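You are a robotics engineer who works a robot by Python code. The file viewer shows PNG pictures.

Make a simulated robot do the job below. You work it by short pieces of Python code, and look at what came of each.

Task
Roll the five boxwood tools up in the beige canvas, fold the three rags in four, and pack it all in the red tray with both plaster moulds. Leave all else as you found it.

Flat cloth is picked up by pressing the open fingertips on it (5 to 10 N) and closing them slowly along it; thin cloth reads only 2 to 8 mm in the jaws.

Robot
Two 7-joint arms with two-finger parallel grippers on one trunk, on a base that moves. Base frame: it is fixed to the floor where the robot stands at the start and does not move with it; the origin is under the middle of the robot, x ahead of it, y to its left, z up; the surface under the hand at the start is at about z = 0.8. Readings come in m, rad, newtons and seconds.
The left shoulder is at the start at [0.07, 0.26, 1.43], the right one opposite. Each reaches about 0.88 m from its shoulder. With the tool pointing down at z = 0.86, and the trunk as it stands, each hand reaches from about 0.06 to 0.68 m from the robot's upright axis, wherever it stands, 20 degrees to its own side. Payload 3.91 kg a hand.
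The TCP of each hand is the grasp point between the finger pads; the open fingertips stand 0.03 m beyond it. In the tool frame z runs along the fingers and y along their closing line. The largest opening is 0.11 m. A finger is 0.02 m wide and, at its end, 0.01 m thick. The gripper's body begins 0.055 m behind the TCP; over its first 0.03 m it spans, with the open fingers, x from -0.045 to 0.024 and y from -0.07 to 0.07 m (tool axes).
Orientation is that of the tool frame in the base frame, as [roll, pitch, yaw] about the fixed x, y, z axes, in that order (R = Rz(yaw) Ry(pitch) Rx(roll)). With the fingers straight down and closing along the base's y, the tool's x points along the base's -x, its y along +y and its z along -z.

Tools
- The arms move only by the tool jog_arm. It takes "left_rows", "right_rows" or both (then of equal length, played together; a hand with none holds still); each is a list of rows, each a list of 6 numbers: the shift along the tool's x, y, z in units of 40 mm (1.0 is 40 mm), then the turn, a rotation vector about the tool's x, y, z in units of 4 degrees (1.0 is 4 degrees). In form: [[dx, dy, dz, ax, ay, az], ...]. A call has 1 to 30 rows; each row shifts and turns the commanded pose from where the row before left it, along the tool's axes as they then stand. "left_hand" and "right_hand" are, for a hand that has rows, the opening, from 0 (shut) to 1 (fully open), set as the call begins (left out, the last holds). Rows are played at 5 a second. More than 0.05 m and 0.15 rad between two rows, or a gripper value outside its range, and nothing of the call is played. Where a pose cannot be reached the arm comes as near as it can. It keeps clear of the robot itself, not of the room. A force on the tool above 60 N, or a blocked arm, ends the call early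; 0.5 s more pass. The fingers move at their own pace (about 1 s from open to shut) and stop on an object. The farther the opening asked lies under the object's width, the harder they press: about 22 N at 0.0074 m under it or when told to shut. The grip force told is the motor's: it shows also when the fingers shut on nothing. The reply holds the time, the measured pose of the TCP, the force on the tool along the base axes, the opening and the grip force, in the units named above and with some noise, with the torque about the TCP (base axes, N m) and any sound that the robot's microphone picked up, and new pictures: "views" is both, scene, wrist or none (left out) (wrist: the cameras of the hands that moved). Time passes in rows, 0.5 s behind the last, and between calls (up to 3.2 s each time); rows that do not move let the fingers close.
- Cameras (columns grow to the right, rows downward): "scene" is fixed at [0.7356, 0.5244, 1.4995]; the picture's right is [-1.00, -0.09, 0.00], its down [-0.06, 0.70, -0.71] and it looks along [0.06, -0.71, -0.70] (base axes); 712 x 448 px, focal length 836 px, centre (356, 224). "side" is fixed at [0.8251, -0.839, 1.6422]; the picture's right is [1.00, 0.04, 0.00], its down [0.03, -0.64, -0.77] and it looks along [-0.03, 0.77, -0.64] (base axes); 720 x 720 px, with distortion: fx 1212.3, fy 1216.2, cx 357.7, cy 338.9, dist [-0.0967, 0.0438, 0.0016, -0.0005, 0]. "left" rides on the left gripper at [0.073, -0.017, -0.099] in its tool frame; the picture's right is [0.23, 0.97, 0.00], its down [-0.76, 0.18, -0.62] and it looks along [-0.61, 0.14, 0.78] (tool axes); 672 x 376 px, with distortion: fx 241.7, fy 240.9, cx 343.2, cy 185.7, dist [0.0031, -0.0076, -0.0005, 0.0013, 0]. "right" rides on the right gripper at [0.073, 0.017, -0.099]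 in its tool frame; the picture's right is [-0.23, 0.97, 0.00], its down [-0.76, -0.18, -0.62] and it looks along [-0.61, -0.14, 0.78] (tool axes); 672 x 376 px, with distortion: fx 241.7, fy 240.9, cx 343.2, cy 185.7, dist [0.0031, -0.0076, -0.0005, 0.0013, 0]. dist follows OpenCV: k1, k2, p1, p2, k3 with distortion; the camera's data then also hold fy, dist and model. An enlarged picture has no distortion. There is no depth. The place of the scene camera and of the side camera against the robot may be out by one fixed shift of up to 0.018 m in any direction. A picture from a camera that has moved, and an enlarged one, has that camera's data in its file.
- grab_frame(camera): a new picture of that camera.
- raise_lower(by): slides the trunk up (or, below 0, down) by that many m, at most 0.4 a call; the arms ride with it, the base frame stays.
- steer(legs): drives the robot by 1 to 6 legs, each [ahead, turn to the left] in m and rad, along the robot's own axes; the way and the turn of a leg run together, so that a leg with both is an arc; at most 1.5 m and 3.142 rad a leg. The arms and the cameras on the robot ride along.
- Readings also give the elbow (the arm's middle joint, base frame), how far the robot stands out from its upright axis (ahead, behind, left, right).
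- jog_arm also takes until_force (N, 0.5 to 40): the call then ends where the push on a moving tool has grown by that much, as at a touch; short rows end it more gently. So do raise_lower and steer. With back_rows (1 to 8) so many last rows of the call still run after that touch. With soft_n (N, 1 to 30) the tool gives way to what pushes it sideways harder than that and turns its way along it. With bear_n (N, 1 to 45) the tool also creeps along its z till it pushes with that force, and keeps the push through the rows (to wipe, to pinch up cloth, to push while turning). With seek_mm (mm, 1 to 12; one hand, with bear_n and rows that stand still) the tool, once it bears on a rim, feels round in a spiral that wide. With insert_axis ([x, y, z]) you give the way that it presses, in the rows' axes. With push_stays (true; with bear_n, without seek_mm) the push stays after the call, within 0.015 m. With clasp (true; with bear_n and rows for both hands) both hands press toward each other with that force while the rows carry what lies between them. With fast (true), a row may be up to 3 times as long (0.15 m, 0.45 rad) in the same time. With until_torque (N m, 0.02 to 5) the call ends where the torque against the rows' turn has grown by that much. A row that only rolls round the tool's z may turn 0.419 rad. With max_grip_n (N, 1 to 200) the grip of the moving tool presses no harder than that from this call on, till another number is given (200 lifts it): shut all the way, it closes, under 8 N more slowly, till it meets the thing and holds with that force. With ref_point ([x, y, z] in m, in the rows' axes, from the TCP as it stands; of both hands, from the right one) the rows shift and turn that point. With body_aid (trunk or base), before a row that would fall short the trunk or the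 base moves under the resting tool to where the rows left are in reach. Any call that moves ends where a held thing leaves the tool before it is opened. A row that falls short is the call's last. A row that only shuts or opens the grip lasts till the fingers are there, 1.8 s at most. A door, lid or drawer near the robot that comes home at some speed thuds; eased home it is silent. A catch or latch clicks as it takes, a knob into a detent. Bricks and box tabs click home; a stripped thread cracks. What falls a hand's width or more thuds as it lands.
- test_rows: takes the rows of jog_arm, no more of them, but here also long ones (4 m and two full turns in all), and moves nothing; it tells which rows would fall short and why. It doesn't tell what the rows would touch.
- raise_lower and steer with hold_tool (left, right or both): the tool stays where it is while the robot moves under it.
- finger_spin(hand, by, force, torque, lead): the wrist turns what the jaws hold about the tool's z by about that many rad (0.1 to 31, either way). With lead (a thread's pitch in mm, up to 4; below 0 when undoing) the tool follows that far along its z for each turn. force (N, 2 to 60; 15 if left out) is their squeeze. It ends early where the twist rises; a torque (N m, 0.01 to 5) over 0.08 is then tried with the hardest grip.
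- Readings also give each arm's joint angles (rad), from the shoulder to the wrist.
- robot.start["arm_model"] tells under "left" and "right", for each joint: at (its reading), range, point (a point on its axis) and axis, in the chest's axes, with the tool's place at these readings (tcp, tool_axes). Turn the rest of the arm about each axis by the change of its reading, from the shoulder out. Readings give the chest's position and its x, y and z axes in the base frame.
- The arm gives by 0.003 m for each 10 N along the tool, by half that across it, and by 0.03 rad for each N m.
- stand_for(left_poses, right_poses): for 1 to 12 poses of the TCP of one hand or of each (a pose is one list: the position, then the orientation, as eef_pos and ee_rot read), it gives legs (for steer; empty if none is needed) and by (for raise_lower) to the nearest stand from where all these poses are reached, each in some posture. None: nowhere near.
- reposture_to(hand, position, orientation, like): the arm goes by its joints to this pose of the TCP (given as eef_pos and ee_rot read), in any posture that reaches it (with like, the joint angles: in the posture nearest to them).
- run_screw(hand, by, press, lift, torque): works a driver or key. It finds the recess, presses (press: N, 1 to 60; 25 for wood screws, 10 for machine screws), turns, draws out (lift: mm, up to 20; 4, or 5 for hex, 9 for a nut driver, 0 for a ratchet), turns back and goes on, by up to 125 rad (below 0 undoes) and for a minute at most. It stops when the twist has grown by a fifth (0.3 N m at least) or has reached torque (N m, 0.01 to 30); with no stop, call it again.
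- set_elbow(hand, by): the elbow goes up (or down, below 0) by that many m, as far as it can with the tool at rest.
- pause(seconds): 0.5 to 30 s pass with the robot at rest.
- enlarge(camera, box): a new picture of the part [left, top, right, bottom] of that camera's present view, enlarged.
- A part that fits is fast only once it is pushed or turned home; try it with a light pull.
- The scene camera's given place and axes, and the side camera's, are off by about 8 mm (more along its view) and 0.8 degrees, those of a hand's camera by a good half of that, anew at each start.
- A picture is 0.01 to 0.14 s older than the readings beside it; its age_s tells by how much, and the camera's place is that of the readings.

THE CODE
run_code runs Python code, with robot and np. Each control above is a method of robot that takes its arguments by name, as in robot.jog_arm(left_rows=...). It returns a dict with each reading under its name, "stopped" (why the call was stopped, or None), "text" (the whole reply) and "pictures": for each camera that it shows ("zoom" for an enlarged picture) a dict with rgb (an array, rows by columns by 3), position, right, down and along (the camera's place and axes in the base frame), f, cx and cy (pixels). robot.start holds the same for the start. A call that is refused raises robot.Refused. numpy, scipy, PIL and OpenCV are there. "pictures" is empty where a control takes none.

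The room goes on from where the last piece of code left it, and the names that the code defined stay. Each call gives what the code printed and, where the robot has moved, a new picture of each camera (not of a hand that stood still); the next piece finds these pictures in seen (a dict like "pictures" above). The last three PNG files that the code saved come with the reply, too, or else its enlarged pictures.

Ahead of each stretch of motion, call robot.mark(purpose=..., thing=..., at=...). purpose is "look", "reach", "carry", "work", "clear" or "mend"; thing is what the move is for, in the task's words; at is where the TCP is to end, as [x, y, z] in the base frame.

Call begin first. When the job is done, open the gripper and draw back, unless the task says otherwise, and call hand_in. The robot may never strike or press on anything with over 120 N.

Request:
begin()

```text
The code runs in /workdir/runs/start0.
clock: 0.0
left_eef_pos: [0.5237, 0.2235, 0.9525]
left_ee_rot: [3.142, -0.002, -3.142]
left_wrist_force: [0.0, 0.0, 0.0]
left_moment: [0.0, 0.0, 0.0]
left_opening: 0.1099
left_finger_force: 0.1
left_joint angles: [0.337, -0.098, 0.113, 1.525, -0.438, -1.881, 0.346]
left_elbow: [0.224, 0.227, 1.085]
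right_eef_pos: [0.5468, -0.2377, 0.9229]
right_ee_rot: [-3.142, 0.0, 3.142]
right_wrist_force: [0.0, 0.0, 0.0]
right_moment: [0.0, 0.0, 0.0]
right_opening: 0.1099
right_finger_force: 0.0
right_joint angles: [0.374, -0.023, -0.01, 1.374, -0.103, -1.747, 0.12]
right_elbow: [0.237, -0.251, 1.089]
trunk travel left (down, up): [-0.94, 0.0]
robot x, y, heading: [-0.0032, 0.0024, 0.003]
stands out: [0.59, 0.28, 0.32, 0.32]
chest position: [0.0002, 0.0, 1.4299]
chest axes: [[1.0, 0.0, -0.0002], [0.0, 1.0, 0.0], [0.0002, 0.0, 1.0]]
at 0 s; pictures: scene, right, left, side
```

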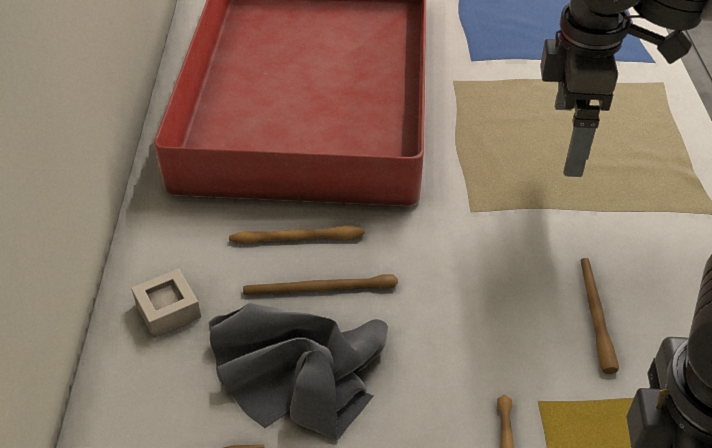

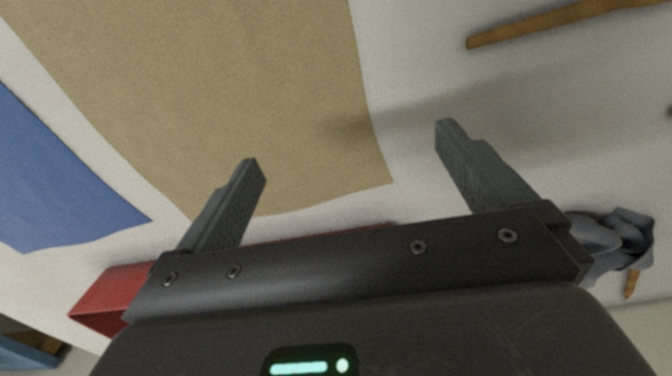

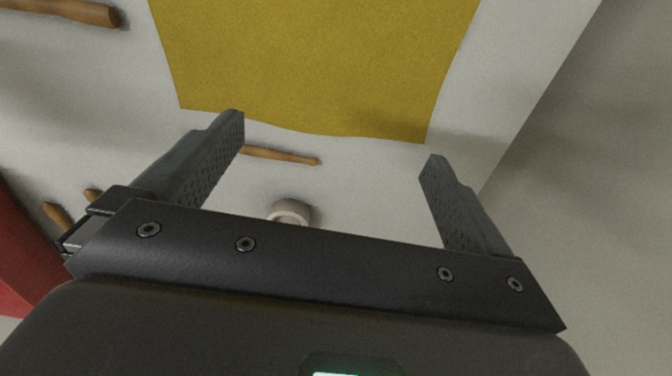

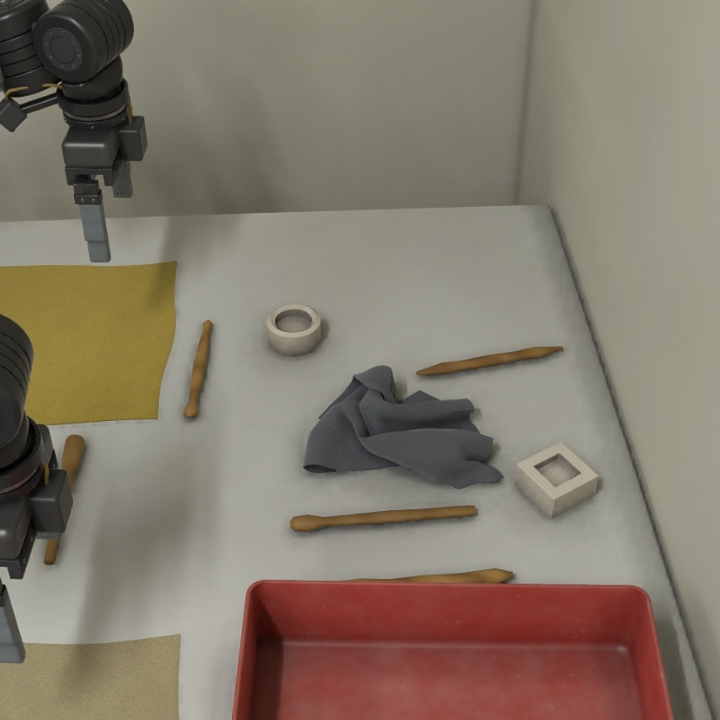

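```python
import numpy as np, cv2, os
from PIL import Image
print(robot.start.keys())
for k,v in robot.start.items():
    if k not in('pictures','text'): print(k,v)
for k,p in robot.start['pictures'].items():
    print(k,{a:(b if a!='rgb' else b.shape) for a,b in p.items()})
print(os.listdir('.'))
print([a for a in dir(robot) if not a.startswith('_')])
```

```text
dict_keys(['stopped', 'text', 'clock', 'left_eef_pos', 'left_ee_rot', 'left_wrist_force', 'left_moment', 'left_opening', 'left_finger_force', 'left_joint angles', 'left_elbow', 'right_eef_pos', 'right_ee_rot', 'right_wrist_force', 'right_moment', 'right_opening', 'right_finger_force', 'right_joint angles', 'right_elbow', 'trunk travel left (down, up)', 'robot x, y, heading', 'stands out', 'chest position', 'chest axes', 'pictures', 'arm_model'])
stopped None
clock 0.0
left_eef_pos [0.5237, 0.2235, 0.9525]
left_ee_rot [3.142, -0.002, -3.142]
left_wrist_force [0.0, 0.0, 0.0]
left_moment [0.0, 0.0, 0.0]
left_opening 0.1099
left_finger_force 0.1
left_joint angles [0.337, -0.098, 0.113, 1.525, -0.438, -1.881, 0.346]
left_elbow [0.224, 0.227, 1.085]
right_eef_pos [0.5468, -0.2377, 0.9229]
right_ee_rot [-3.142, 0.0, 3.142]
right_wrist_force [0.0, 0.0, 0.0]
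right_moment [0.0, 0.0, 0.0]
right_opening 0.1099
right_finger_force 0.0
right_joint angles [0.374, -0.023, -0.01, 1.374, -0.103, -1.747, 0.12]
right_elbow [0.237, -0.251, 1.089]
trunk travel left (down, up) [-0.94, 0.0]
robot x, y, heading [-0.0032, 0.0024, 0.003]
stands out [0.59, 0.28, 0.32, 0.32]
chest position [0.0002, 0.0, 1.4299]
chest axes [[1.0, 0.0, -0.0002], [0.0, 1.0, 0.0], [0.0002, 0.0, 1.0]]
arm_model {'left': {'at': [0.33737, -0.09809, 0.11292, 1.52577, -0.43843, -1.88199, 0.34505], 'range': [[-1.15192, 2.96706], [-0.40143, 2.56563], [-2.56563, 2.56563], [0.03491, 2.51327], [-1.46608, 1.46608], [-2.00713, 2.00713], [-3.00197, 3.00197]], 'point': [[0.0698, 0.1878, 0.0001], [0.0698, 0.2602, 0.0001], [0.1072, 0.249, -0.1065], [0.2237, 0.2266, -0.3454], [0.4542, 0.2483, -0.3109], [0.5237, 0.2233, -0.2872], [0.5236, 0.2234, -0.3422]], 'axis': [[0.0, -1.0, 0.0], [0.9436, 0.0, 0.3311], [-0.3295, 0.098, 0.939], [0.0741, -0.9889, 0.1292], [-0.2868, 0.1029, 0.9524], [-0.3384, -0.941, -0.0002], [0.0015, -0.0007, 1.0]], 'slides': [False, False, False, False, False, False, False], 'tcp': [0.5234, 0.2235, -0.4772], 'tool_axes': [[-1.0, 0.0002, 0.0015], [0.0002, 1.0, 0.0007], [-0.0015, 0.0007, -1.0]]}, 'right': {'at': [0.37367, -0.02356, -0.0103, 1.37357, -0.1035, -1.74795, 0.1199], 'range': [[-1.15192, 2.96706], [-0.40143, 2.56563], [-2.56563, 2.56563], [0.03491, 2.51327], [-1.46608, 1.46608], [-2.00713, 2.00713], [-3.00197, 3.00197]], 'point': [[0.0698, -0.1878, 0.0001], [0.0698, -0.2601, 0.0001], [0.1112, -0.2575, -0.1056], [0.2368, -0.2509, -0.3408], [0.4706, -0.2468, -0.3305], [0.5464, -0.2377, -0.3168], [0.5464, -0.2377, -0.3718]], 'axis': [[0.0, -1.0, 0.0], [-0.931, 0.0, -0.3651], [0.365, 0.0235, -0.9307], [0.0182, -0.9997, -0.0181], [0.1755, 0.0211, -0.9843], [0.1198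, -0.9928, 0.0001], [0.0006, -0.0001, -1.0]], 'slides': [False, False, False, False, False, False, False], 'tcp': [0.5465, -0.2377, -0.5068], 'tool_axes': [[-1.0, -0.0001, -0.0006], [-0.0001, 1.0, -0.0001], [0.0006, -0.0001, -1.0]]}}
scene {'position': array([0.7356, 0.5244, 1.4995]), 'right': array([-0.9961, -0.0884,  0.    ]), 'down': array([-0.0623,  0.702 , -0.7094]), 'along': array([ 0.0627, -0.7066, -0.7048]), 'f': 836.0, 'cx': 356.0, 'cy': 224.0, 'age_s': 0.097, 'rgb': (448, 712, 3)}
right {'position': array([ 0.4738, -0.2212,  1.0217]), 'right': array([0.2271, 0.9739, 0.0011]), 'down': array([ 0.7608, -0.1782,  0.6241]), 'along': array([ 0.608 , -0.1408, -0.7813]), 'f': 241.7, 'cx': 343.2, 'cy': 185.7, 'fy': 240.9, 'dist': array([ 0.0031, -0.0076, -0.0005,  0.0013,  0.    ]), 'model': 'radial', 'age_s': 0.025, 'rgb': (376, 672, 3)}
left {'position': array([0.45  , 0.2058, 1.0514]), 'right': array([-0.2269,  0.9739,  0.0016]), 'down': array([0.762 , 0.1764, 0.623 ]), 'along': array([ 0.6064,  0.1426, -0.7822]), 'f': 241.7, 'cx': 343.2, 'cy': 185.7, 'fy': 240.9, 'dist': array([ 0.0031, -0.0076, -0.0005,  0.0013,  0.    ]), 'model': 'radial', 'age_s': 0.046, 'rgb': (376, 672, 3)}
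side {'position': array([ 0.8251, -0.839 ,  1.6422]), 'right': array([0.9992, 0.0405, 0.    ]), 'down': array([ 0.0258, -0.636 , -0.7712]), 'along': array([-0.0312,  0.7706, -0.6366]), 'f': 1212.3, 'cx': 357.7, 'cy': 338.9, 'fy': 1216.2, 'dist': array([-0.0967,  0.0438,  0.0016, -0.0005,  0.    ]), 'model': 'radial', 'age_s': 0.097, 'rgb': (720, 720, 3)}
['now.json', '.link', '.new', '.mark', '.shown', 'printed.txt', 'pics']
['Refused', 'start']
at 0 s; pictures: none, as the robot has not moved
```

```python
from scipy.spatial.transform import Rotation as Rot
def camR(p): return np.array([p['right'],p['down'],p['along']])
def K(p): return np.array([[p['f'],0,p['cx']],[0,p.get('fy',p['f']),p['cy']],[0,0,1.]])
def D(p): return np.array(p['dist'],float) if 'dist' in p else np.zeros(5)
def proj(p,P):
    P=np.asarray(P,float).reshape(-1,3); c=(P-p['position'])@camR(p).T
    x=c[:,0]/c[:,2];y=c[:,1]/c[:,2];k1,k2,p1,p2,k3=D(p);r2=x*x+y*y
    ra=1+k1*r2+k2*r2**2+k3*r2**3
    xd=x*ra+2*p1*x*y+p2*(r2+2*x*x); yd=y*ra+p1*(r2+2*y*y)+2*p2*x*y
    u=np.stack([p['f']*xd+p['cx'],p.get('fy',p['f'])*yd+p['cy']],1)
    u[(c[:,2]<=0.01)|(r2>6)]=-1e4
    return u
def ray(p,uv):
    q=cv2.undistortPoints(np.array([[uv]],float),K(p),D(p))[0,0]
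    d=np.array([q[0],q[1],1])@camR(p); return d/np.linalg.norm(d)
def onz(p,uv,z=0.8):
    d=ray(p,uv); return p['position']+d*(z-p['position'][2])/d[2]
def tri(*obs):
    A=np.zeros((3,3));b=np.zeros(3)
    for p,uv in obs:
        d=ray(p,uv);M=np.eye(3)-np.outer(d,d);A+=M;b+=M@p['position']
    X=np.linalg.solve(A,b)
    res=[np.linalg.norm(np.cross(X-p['position'],ray(p,uv))) for p,uv in obs]
    return X.round(4),np.round(res,4)
def ortho(p,x0=0.2,x1=1.15,y0=-0.9,y1=0.6,z=0.8,s=800,grid=0.1):
    # picture: up=+x, left=+y
    xs=np.arange(x1,x0,-1/s);ys=np.arange(y1,y0,-1/s)
    X,Y=np.meshgrid(xs,ys,indexing='ij')
    u=proj(p,np.stack([X.ravel(),Y.ravel(),np.full(X.size,z)],1)).reshape(*X.shape,2).astype(np.float32)
    im=cv2.remap(np.ascontiguousarray(p['rgb']),u[...,0],u[...,1],cv2.INTER_CUBIC)
    if grid:
        ov=im.copy()
        for x in np.arange(np.ceil(x0/grid-1e-6)*grid,x1+1e-6,grid):
            r=int(round((x1-x)*s));cv2.line(ov,(0,r),(im.shape[1],r),(0,255,255),1);cv2.putText(im,'%.2f'%x,(2,r-2),0,0.4,(255,0,255),1);cv2.putText(ov,'%.2f'%x,(2,r-2),0,0.4,(255,0,255),1)
        for y in np.arange(np.ceil(y0/grid-1e-6)*grid,y1+1e-6,grid):
            c=int(round((y1-y)*s));cv2.line(ov,(c,0),(c,im.shape[0]),(0,255,255),1);cv2.putText(im,'%.2f'%y,(c+2,12),0,0.4,(255,0,255),1);cv2.putText(ov,'%.2f'%y,(c+2,12),0,0.4,(255,0,255),1)
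        im=cv2.addWeighted(ov,0.3,im,0.7,0)
    return im
def save(im,n): Image.fromarray(im).save(n+'.png')
S0=robot.start['pictures']
save(ortho(S0['scene']),'a');save(ortho(S0['side']),'b')
save(np.vstack([ortho(S0['left'],s=600),ortho(S0['right'],s=600)]),'c')
```

```text
at 0 s; pictures: a.png, b.png, c.png
```

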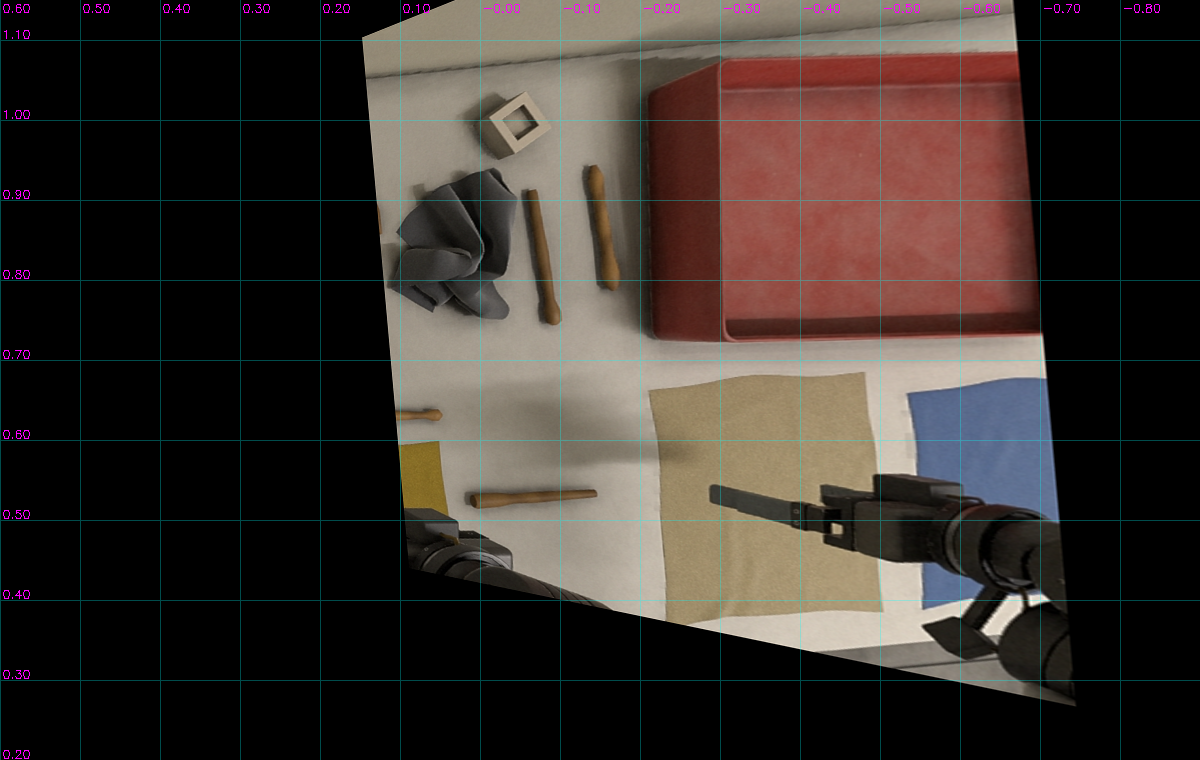

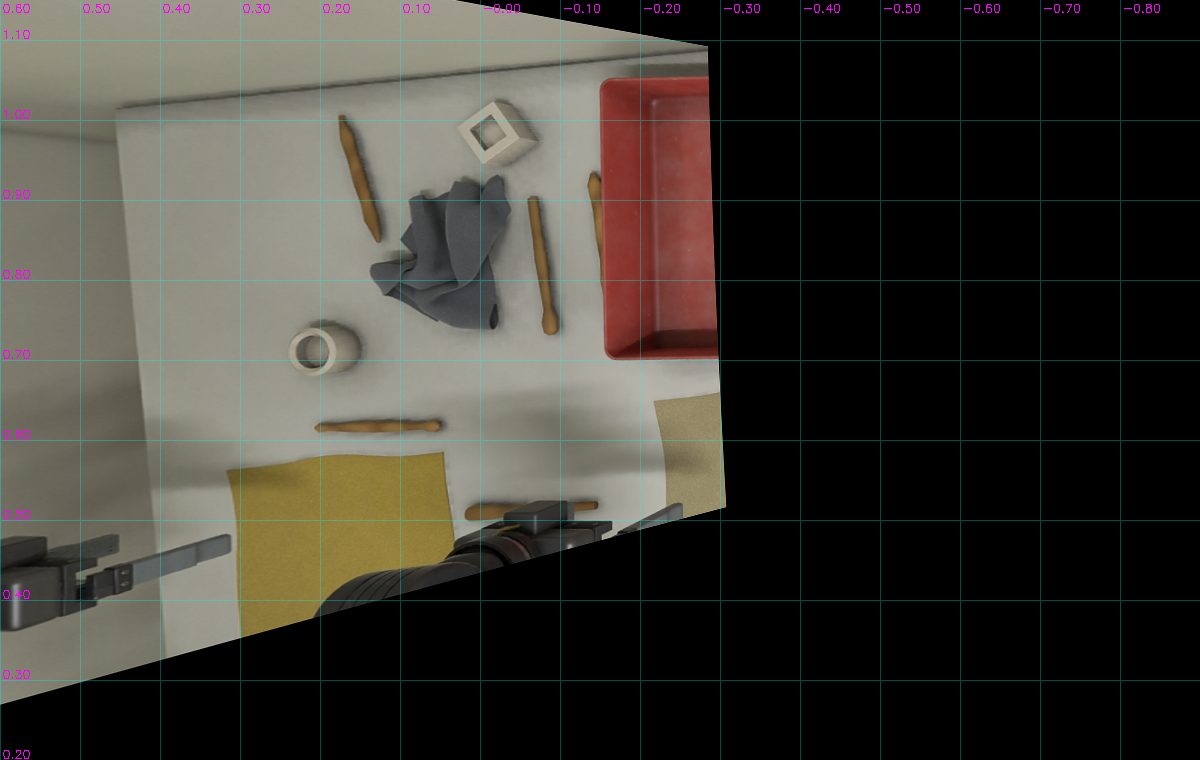

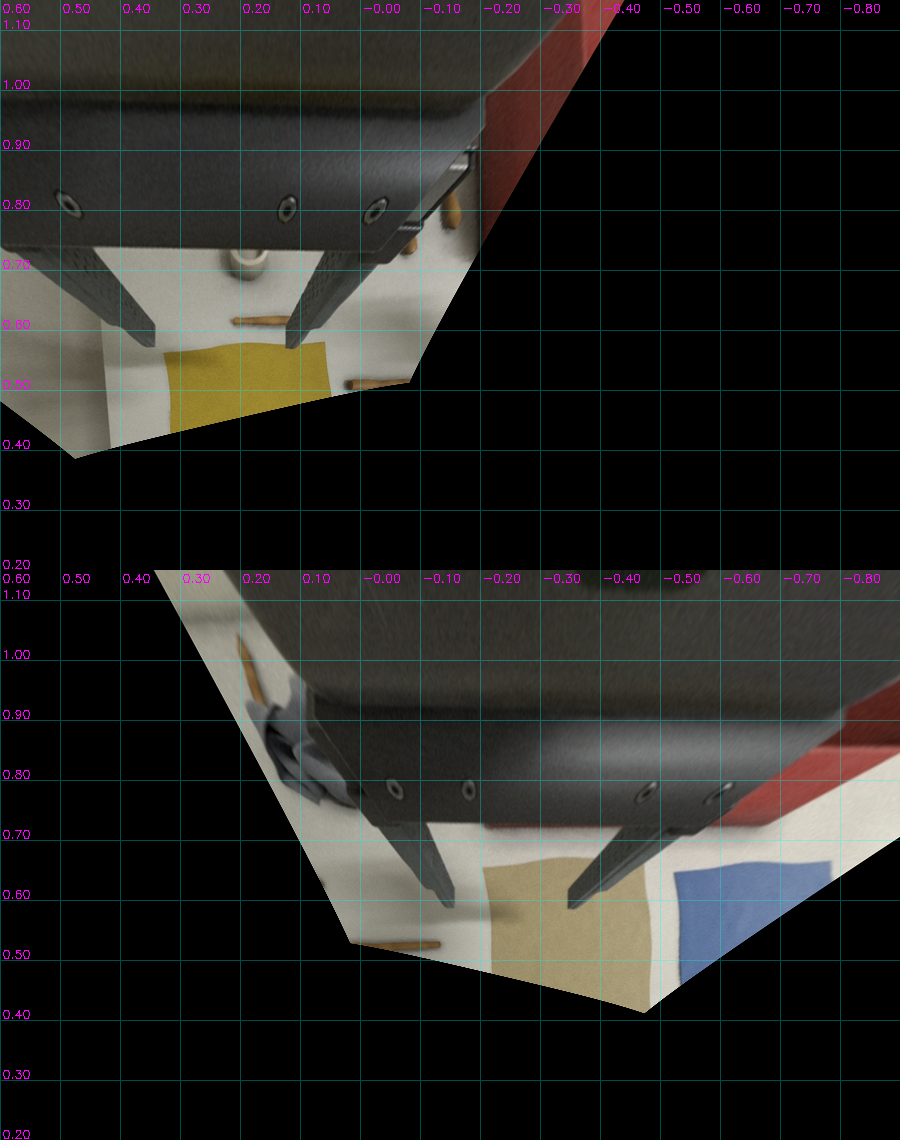

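```python
r=robot.enlarge(camera='right',box=[0,200,200,376]); z1=r['pictures']['zoom']
r=robot.enlarge(camera='side',box=[260,290,620,560]); z2=r['pictures']['zoom']
r=robot.enlarge(camera='scene',box=[110,210,420,448]); z3=r['pictures']['zoom']
print(r['text'])
print({a:(b if a!='rgb' else b.shape) for a,b in z3.items()})
```

```text
1.88 times; it has an f, cx and cy of its own
{'position': array([0.7356, 0.5244, 1.4995]), 'right': array([-0.9961, -0.0884,  0.    ]), 'down': array([-0.0623,  0.702 , -0.7094]), 'along': array([ 0.0627, -0.7066, -0.7048]), 'f': 1573.6, 'cx': 527.3, 'cy': 26.4, 'age_s': 0.097, 'rgb': (448, 712, 3)}
at 0 s; pictures: 002_zoom.png, 003_zoom.png, 004_zoom.png
```

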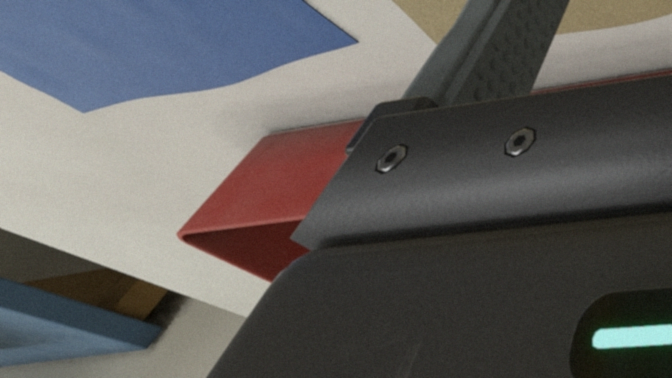

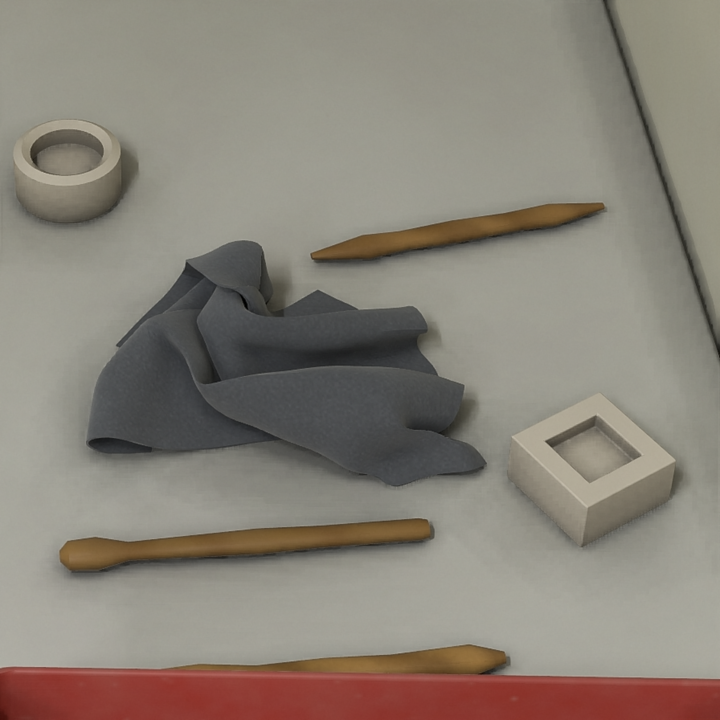

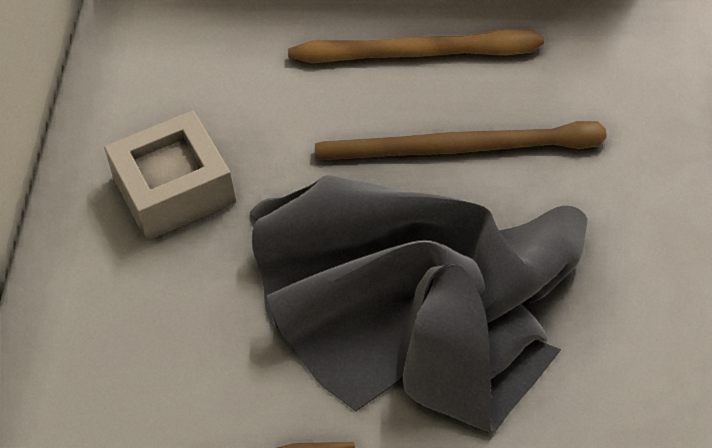

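```python
r=robot.enlarge(camera='side',box=[295,325,515,525]); zs=r['pictures']['zoom']
r=robot.enlarge(camera='scene',box=[190,295,410,448]); zc=r['pictures']['zoom']
r=robot.enlarge(camera='scene',box=[430,0,712,230]); zk=r['pictures']['zoom']
def up(im,k): return cv2.resize(im,None,fx=k,fy=k,interpolation=cv2.INTER_CUBIC)
def gam(im,g=0.6): return (255*(im/255.)**g).astype(np.uint8)
save(gam(up(zs['rgb'],1.5)),'a');save(gam(up(zc['rgb'],2)),'b');save(up(zk['rgb'],2),'c')
```

```text
at 0 s; pictures: a.png, b.png, c.png
```

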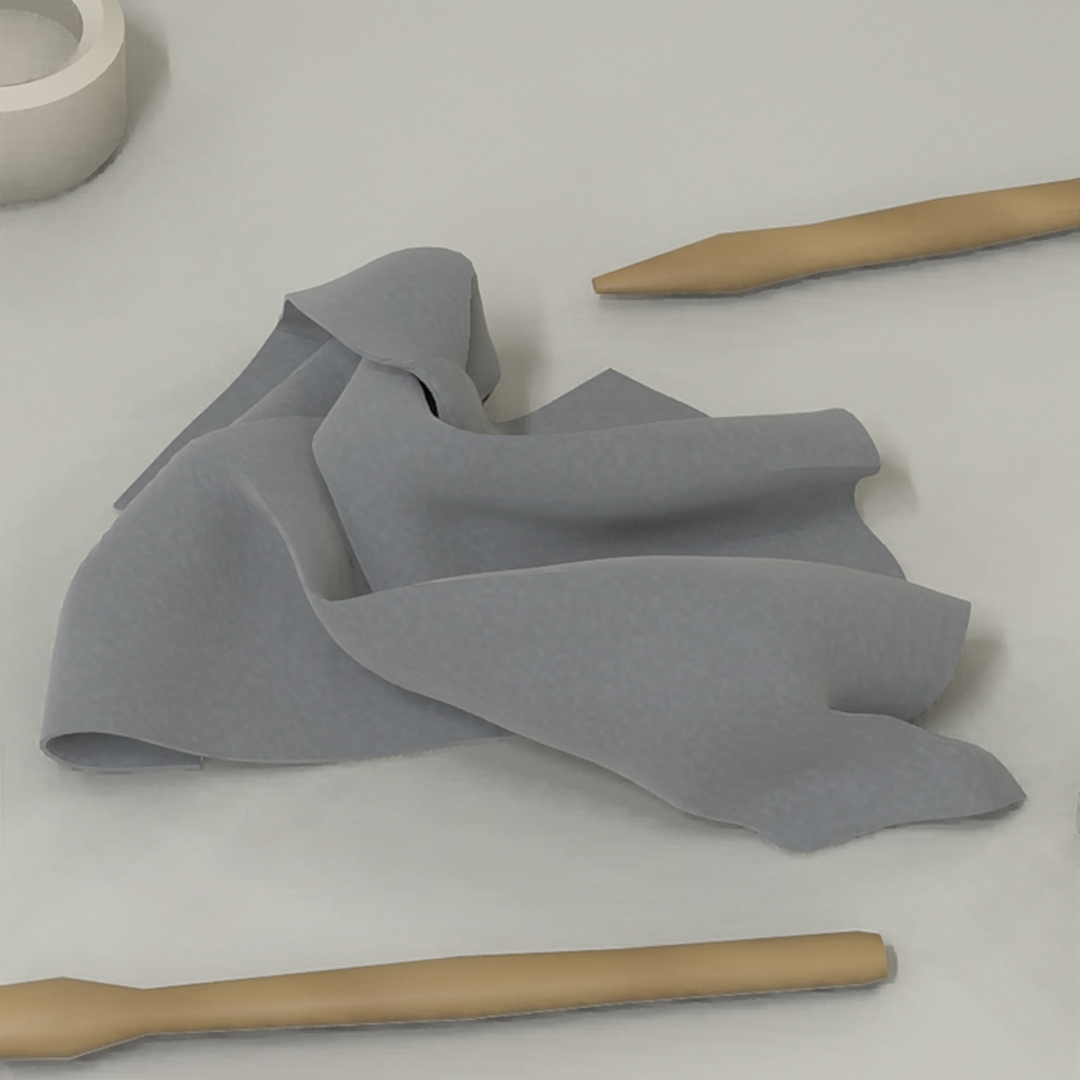

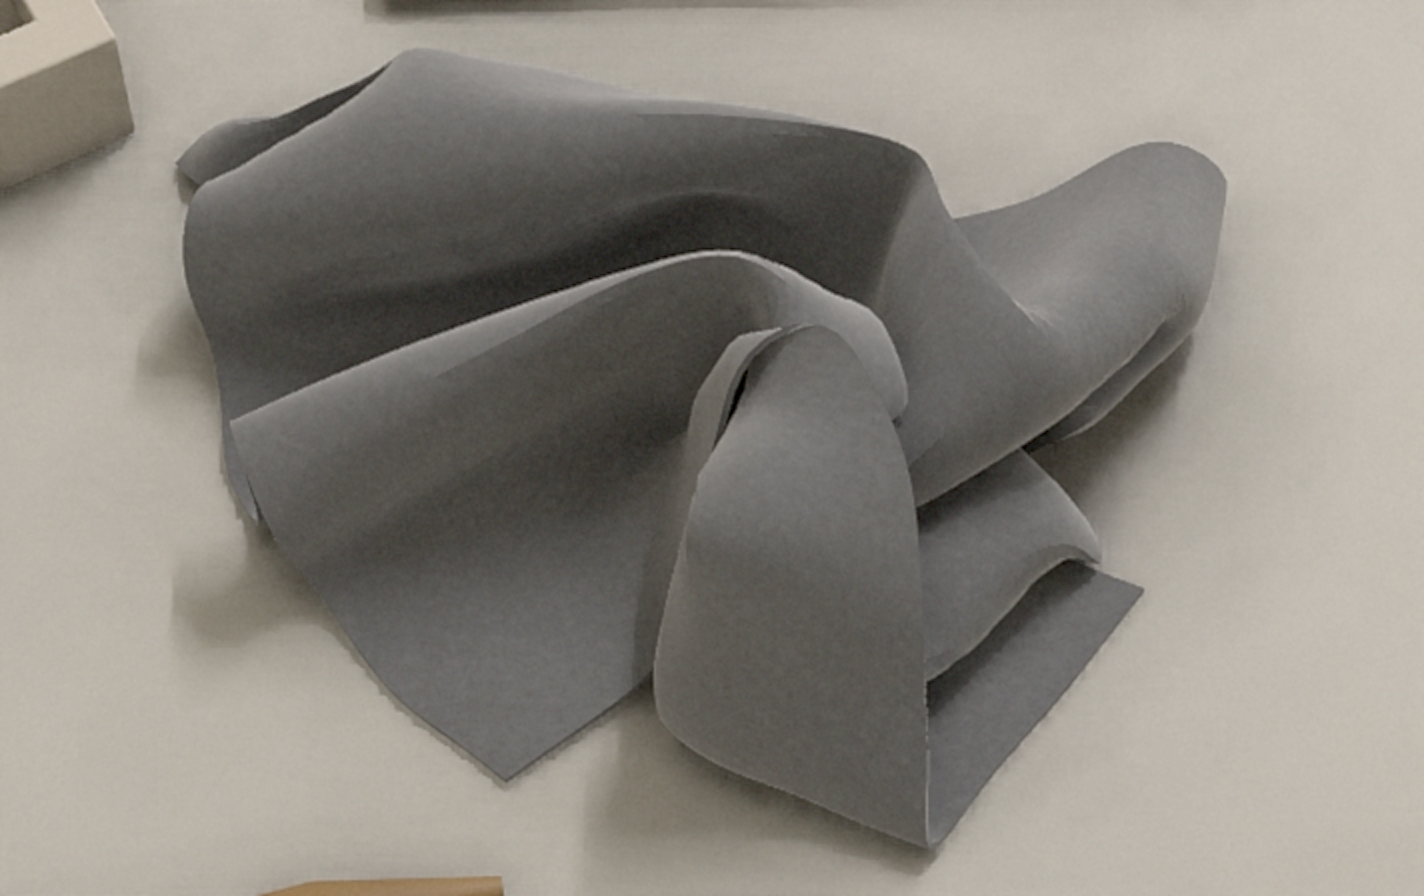

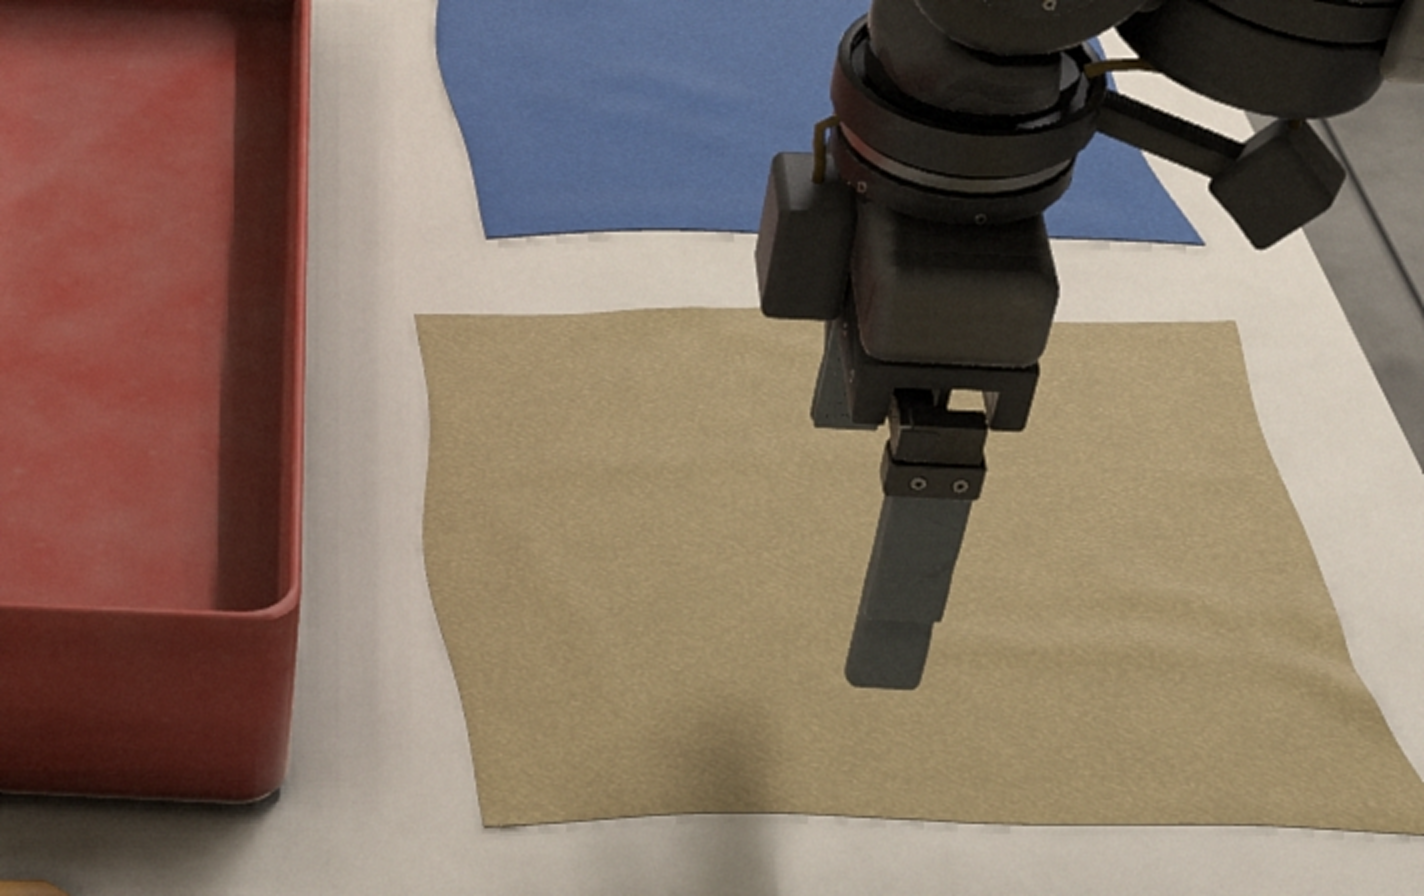

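```python
dn=[np.pi,0,np.pi]
tests={'sq':[0.985,-0.03,0.83],'t5':[0.93,0.15,0.83],'t4':[0.865,-0.15,0.83],'round':[0.71,0.18,0.83],'tray':[0.9,-0.45,0.85],'trayfar':[1.0,-0.45,0.85],'blue':[0.65,-0.78,0.83]}
for k,p in tests.items():
    for h in('left','right'):
        try:
            r=robot.stand_for(**{h+'_poses':[p+dn]})
            print(k,h,r['text'])
        except Exception as e: print(k,h,'ERR',e)
print(r)
```

```text
sq left legs: [[0.0, -0.644], [0.375, 0.0], [0.0, 0.382]]
by: -0.4
sq right legs: [[0.3, 0.0], [0.0, 0.262]]
by: -0.4
t5 left legs: [[0.225, 0.0], [0.0, -0.524]]
by: -0.2
t5 right legs: [[0.15, 0.0], [0.0, 1.047]]
by: -0.4
t4 left legs: [[0.0, -0.785], [0.4243, 0.0], [0.0, 0.785]]
by: -0.2
t4 right legs: [[0.3, 0.0]]
by: -0.2
round left legs: [[0.15, 0.0]]
by: -0.2
round right legs: [[0.0, 0.785], [0.1061, 0.0], [0.0, -0.262]]
by: -0.3
tray left legs: [[0.0, -0.983], [0.5408, 0.0], [0.0, 0.721]]
by: -0.2
tray right legs: [[0.0, -0.244], [0.3092, 0.0], [0.0, 0.244]]
by: -0.3
trayfar left legs: [[0.0, -1.107], [0.6708, 0.0], [0.0, 0.583]]
by: -0.2
trayfar right legs: [[0.0, -0.785], [0.4243, 0.0], [0.0, 1.309]]
by: -0.2
blue left legs: [[0.0, -1.211], [0.6408, 0.0], [0.0, 0.949]]
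by: -0.2
blue right legs: [[0.0, -0.588], [0.2704, 0.0], [0.0, 0.588]]
by: -0.2
{'stopped': None, 'text': 'legs: [[0.0, -0.588], [0.2704, 0.0], [0.0, 0.588]]\nby: -0.2', 'legs': [[0.0, -0.588], [0.2704, 0.0], [0.0, 0.588]], 'by': -0.2, 'pictures': {}}
at 0 s; pictures: scene, side
```

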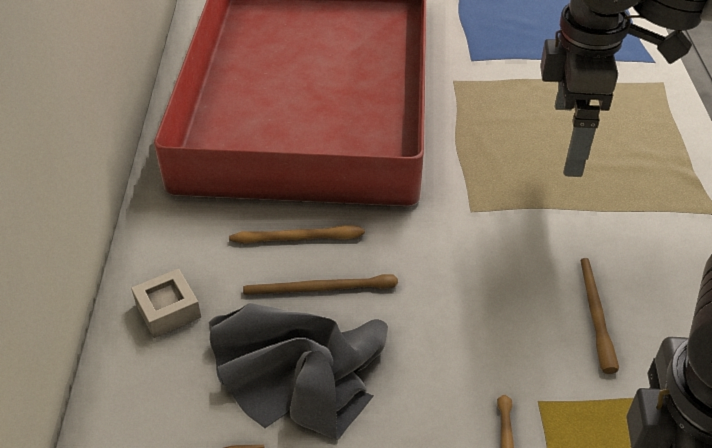

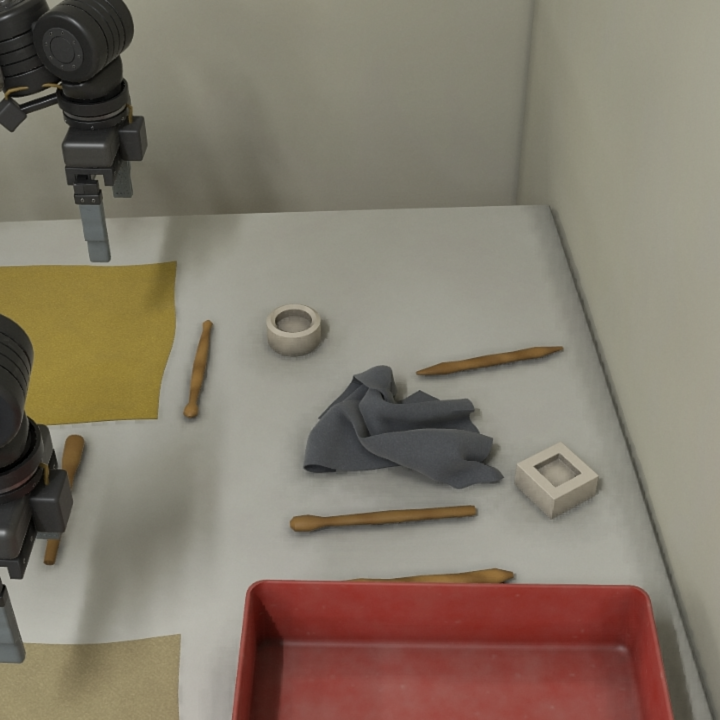

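```python
def endof(legs):
    x=y=h=0
    for a,t in legs:
        if abs(t)<1e-9: x+=a*np.cos(h);y+=a*np.sin(h)
        else:
            x+=a/t*(np.sin(h+t)-np.sin(h)); y-=a/t*(np.cos(h+t)-np.cos(h)); h+=t
    return np.round([x,y,h],3)
for x in(0.95,1.0,1.05,1.1,1.2,1.3,1.5):
    r=robot.stand_for(right_poses=[[x,-0.26,0.9]+dn],left_poses=[[x,0.26,0.9]+dn])
    print(x,r.get('legs') and endof(r['legs']),r.get('by'),r['text'][:100].replace('\n',' '))
r=robot.enlarge(camera='scene',box=[600,0,712,140]); 
r=robot.enlarge(camera='left',box=[440,0,672,300]); 
```

```text
0.95 [0.3 0.  0. ] -0.3 legs: [[0.3, 0.0]] by: -0.3
1.0 [0.3 0.  0. ] -0.3 legs: [[0.3, 0.0]] by: -0.3
1.05 None None legs: None by: None
1.1 None None legs: None by: None
1.2 None None legs: None by: None
1.3 None None legs: None by: None
1.5 None None legs: None by: None
at 0 s; pictures: scene, side, 030_zoom.png, 031_zoom.png
```

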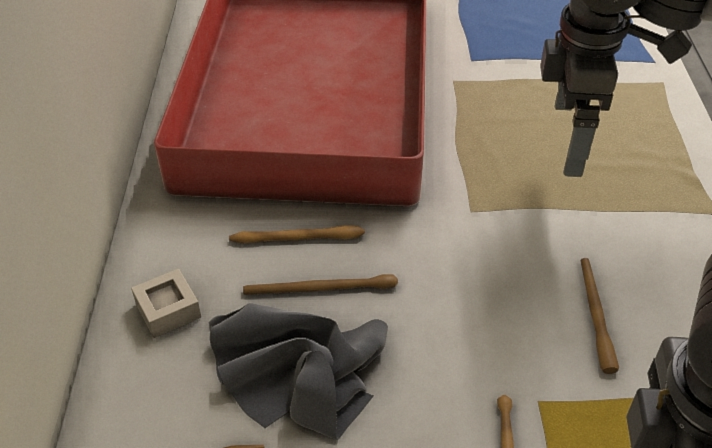

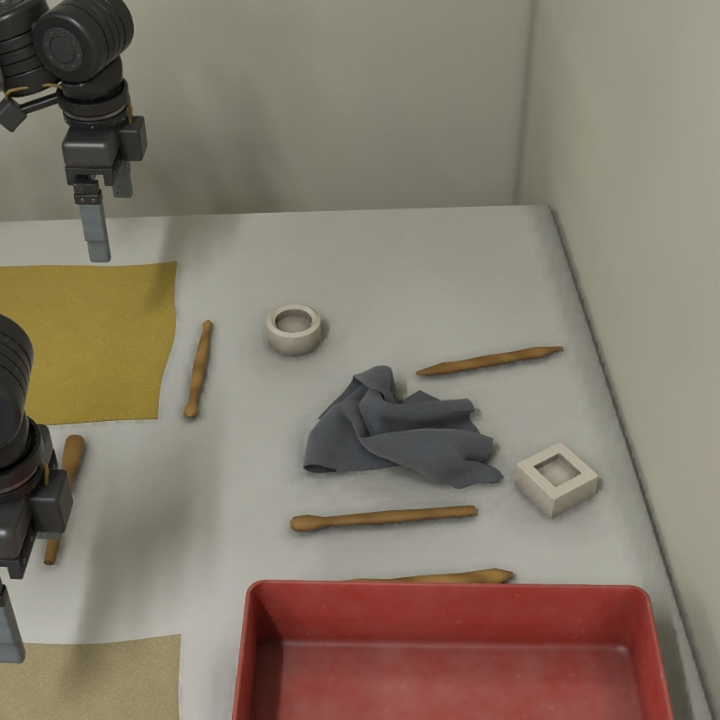

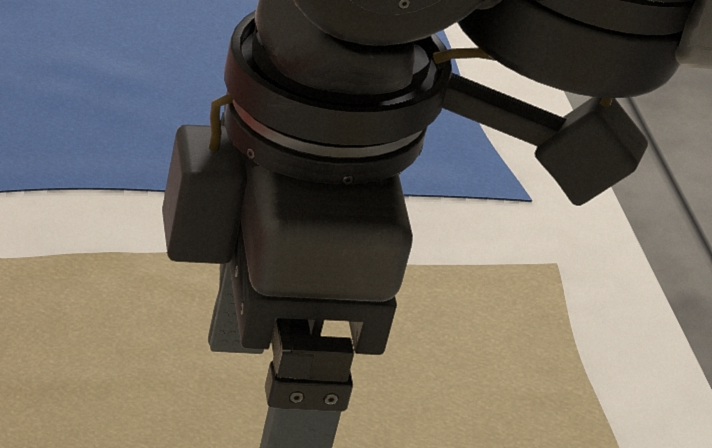

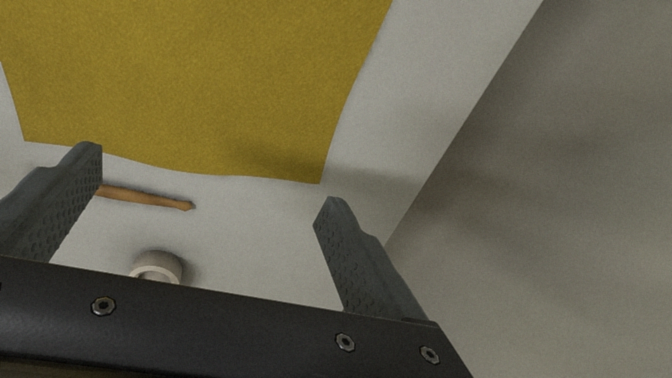

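```python
def q(x,y,h,z=0.9,d=0.70):
    c,s=np.cos(h),np.sin(h)
    P=lambda a,b:[x+c*a-s*b,y+s*a+c*b,z,np.pi,0,np.pi+h]
    r=robot.stand_for(right_poses=[P(d,-0.26)],left_poses=[P(d,0.26)])
    return (None if r.get('legs') is None else endof(r['legs']),r.get('by'))
for a in[(0.375,-0.6,0),(0.375,-0.3,0),(0.45,-0.3,0),(0.3,-0.6,0),(0.3,0.15,0),(0.3,0.3,0),(0.15,0.15,0),(0.15,0.3,0),(0.0,0.3,0),(0,0.6,0),(-0.6,0,np.pi),(0,-0.9,0),(0.3,-0.9,0),(0.225,-0.45,0),(0.3,-0.45,0)]:
    print(a,q(*a))
```

```text
(0.375, -0.6, 0) (None, None)
(0.375, -0.3, 0) (None, None)
(0.45, -0.3, 0) (None, None)
(0.3, -0.6, 0) (array([ 0.375, -0.675,  0.   ]), -0.3)
(0.3, 0.15, 0) (None, None)
(0.3, 0.3, 0) (None, None)
(0.15, 0.15, 0) (array([0.3, 0. , 0. ]), -0.2)
(0.15, 0.3, 0) (array([0.3, 0. , 0. ]), -0.3)
(0.0, 0.3, 0) (array([0.225, 0.   , 0.   ]), -0.1)
(0, 0.6, 0) (None, None)
(-0.6, 0, 3.141592653589793) (array([-1.2  , -0.076, -1.571]), 0.0)
(0, -0.9, 0) (array([ 0.3  , -0.525,  0.   ]), -0.2)
(0.3, -0.9, 0) (array([ 0.375, -0.675,  0.   ]), -0.3)
(0.225, -0.45, 0) (array([ 0.3 , -0.45,  0.  ]), -0.3)
(0.3, -0.45, 0) (array([ 0.375, -0.675,  0.   ]), -0.3)
at 0 s; pictures: scene, side
```

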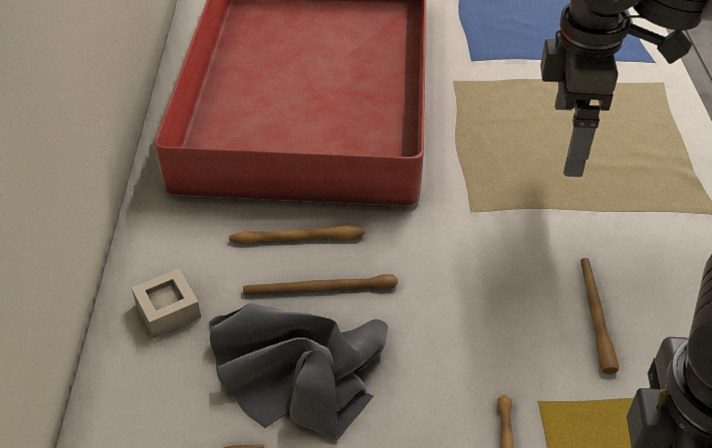

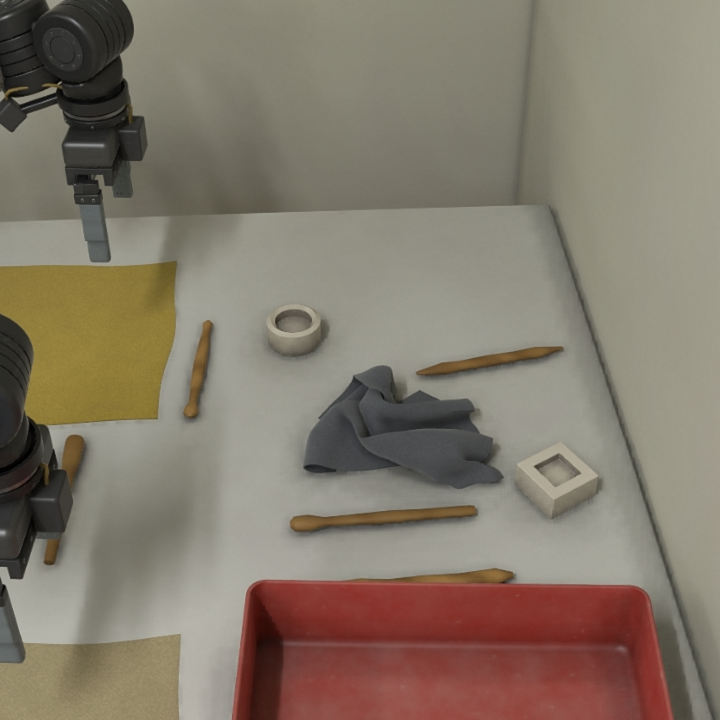

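```python
def zoomat(cam,uv,half):
    H,W=S0[cam]['rgb'].shape[:2]
    hw=half*W/H
    u=min(max(uv[0],hw),W-hw);v=min(max(uv[1],half),H-half)
    return robot.enlarge(camera=cam,box=[int(u-hw),int(v-half),int(u+hw),int(v+half)])['pictures']['zoom']
def zuv(z,base,uv):
    return proj(z,base['position']+ray(base,uv))[0]
def crop(im,c,h=60,k=2.5,marks=()):
    M=np.array([[k,0,h*k-c[0]*k],[0,k,h*k-c[1]*k]])
    o=cv2.warpAffine(np.ascontiguousarray(im),M,(int(2*h*k),int(2*h*k)),flags=cv2.INTER_CUBIC)
    for m in marks:
        q=(M@np.r_[m,1]).round().astype(int); cv2.drawMarker(o,tuple(int(a) for a in q),(255,0,0),cv2.MARKER_CROSS,9,1)
    return o
def montage(ims,n=5):
    h=max(i.shape[0] for i in ims);w=max(i.shape[1] for i in ims)
    o=np.zeros((h*((len(ims)+n-1)//n),w*min(n,len(ims)),3),np.uint8)
    for j,i in enumerate(ims): o[j//n*h:j//n*h+i.shape[0],j%n*w:j%n*w+i.shape[1]]=i
    return o
picks=[('scene','cFL',(471,211)),('scene','cFR',(454,81)),('scene','cNR',(664,83)),('scene','bFL',(472,60)),('scene','bNL',(655,62)),('scene','yFR',(539,401)),('scene','g1',(267,428)),('scene','g2',(373,396)),
('side','cFL',(180,634)),('side','yFR',(157,418)),('side','yFL',(177,261)),('side','g1',(419,390)),('side','g2',(318,418)),
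('left','yFR',(181,108)),('left','yFL',(425,143)),('right','cFL',(393,183)),('right','bFL',(151,220)),('right','bFR',(23,253))]
OB=[];ims=[]
for cam,n,uv in picks:
    z=zoomat(cam,uv,S0[cam]['rgb'].shape[0]/10)
    c=zuv(z,S0[cam],uv)
    g=cv2.GaussianBlur(z['rgb'].astype(np.float32)[...,2 if n[0] in'cy' else 0],(0,0),1.2)
    c2=cv2.cornerSubPix(g,np.array([[c]],np.float32),(14,14),(2,2),(3,50,0.01))[0,0]
    OB.append([cam,n,z,c2]); o=crop(z['rgb'],c2,40,3,[c2]); cv2.putText(o,cam+' '+n,(3,14),0,0.5,(255,255,0),1); ims.append(o)
save(montage(ims,6),'a')
ZF={}
ZF['scene']=zoomat('scene',(578,150),40);ZF['sideL']=zoomat('side',(105,225),60);ZF['sideR']=zoomat('side',(15,630),60)
save(up(ZF['scene']['rgb'],1.5),'b');save(np.hstack([ZF['sideL']['rgb'],ZF['sideR']['rgb']]),'c')
```

```text
at 0 s; pictures: a.png, b.png, c.png
```

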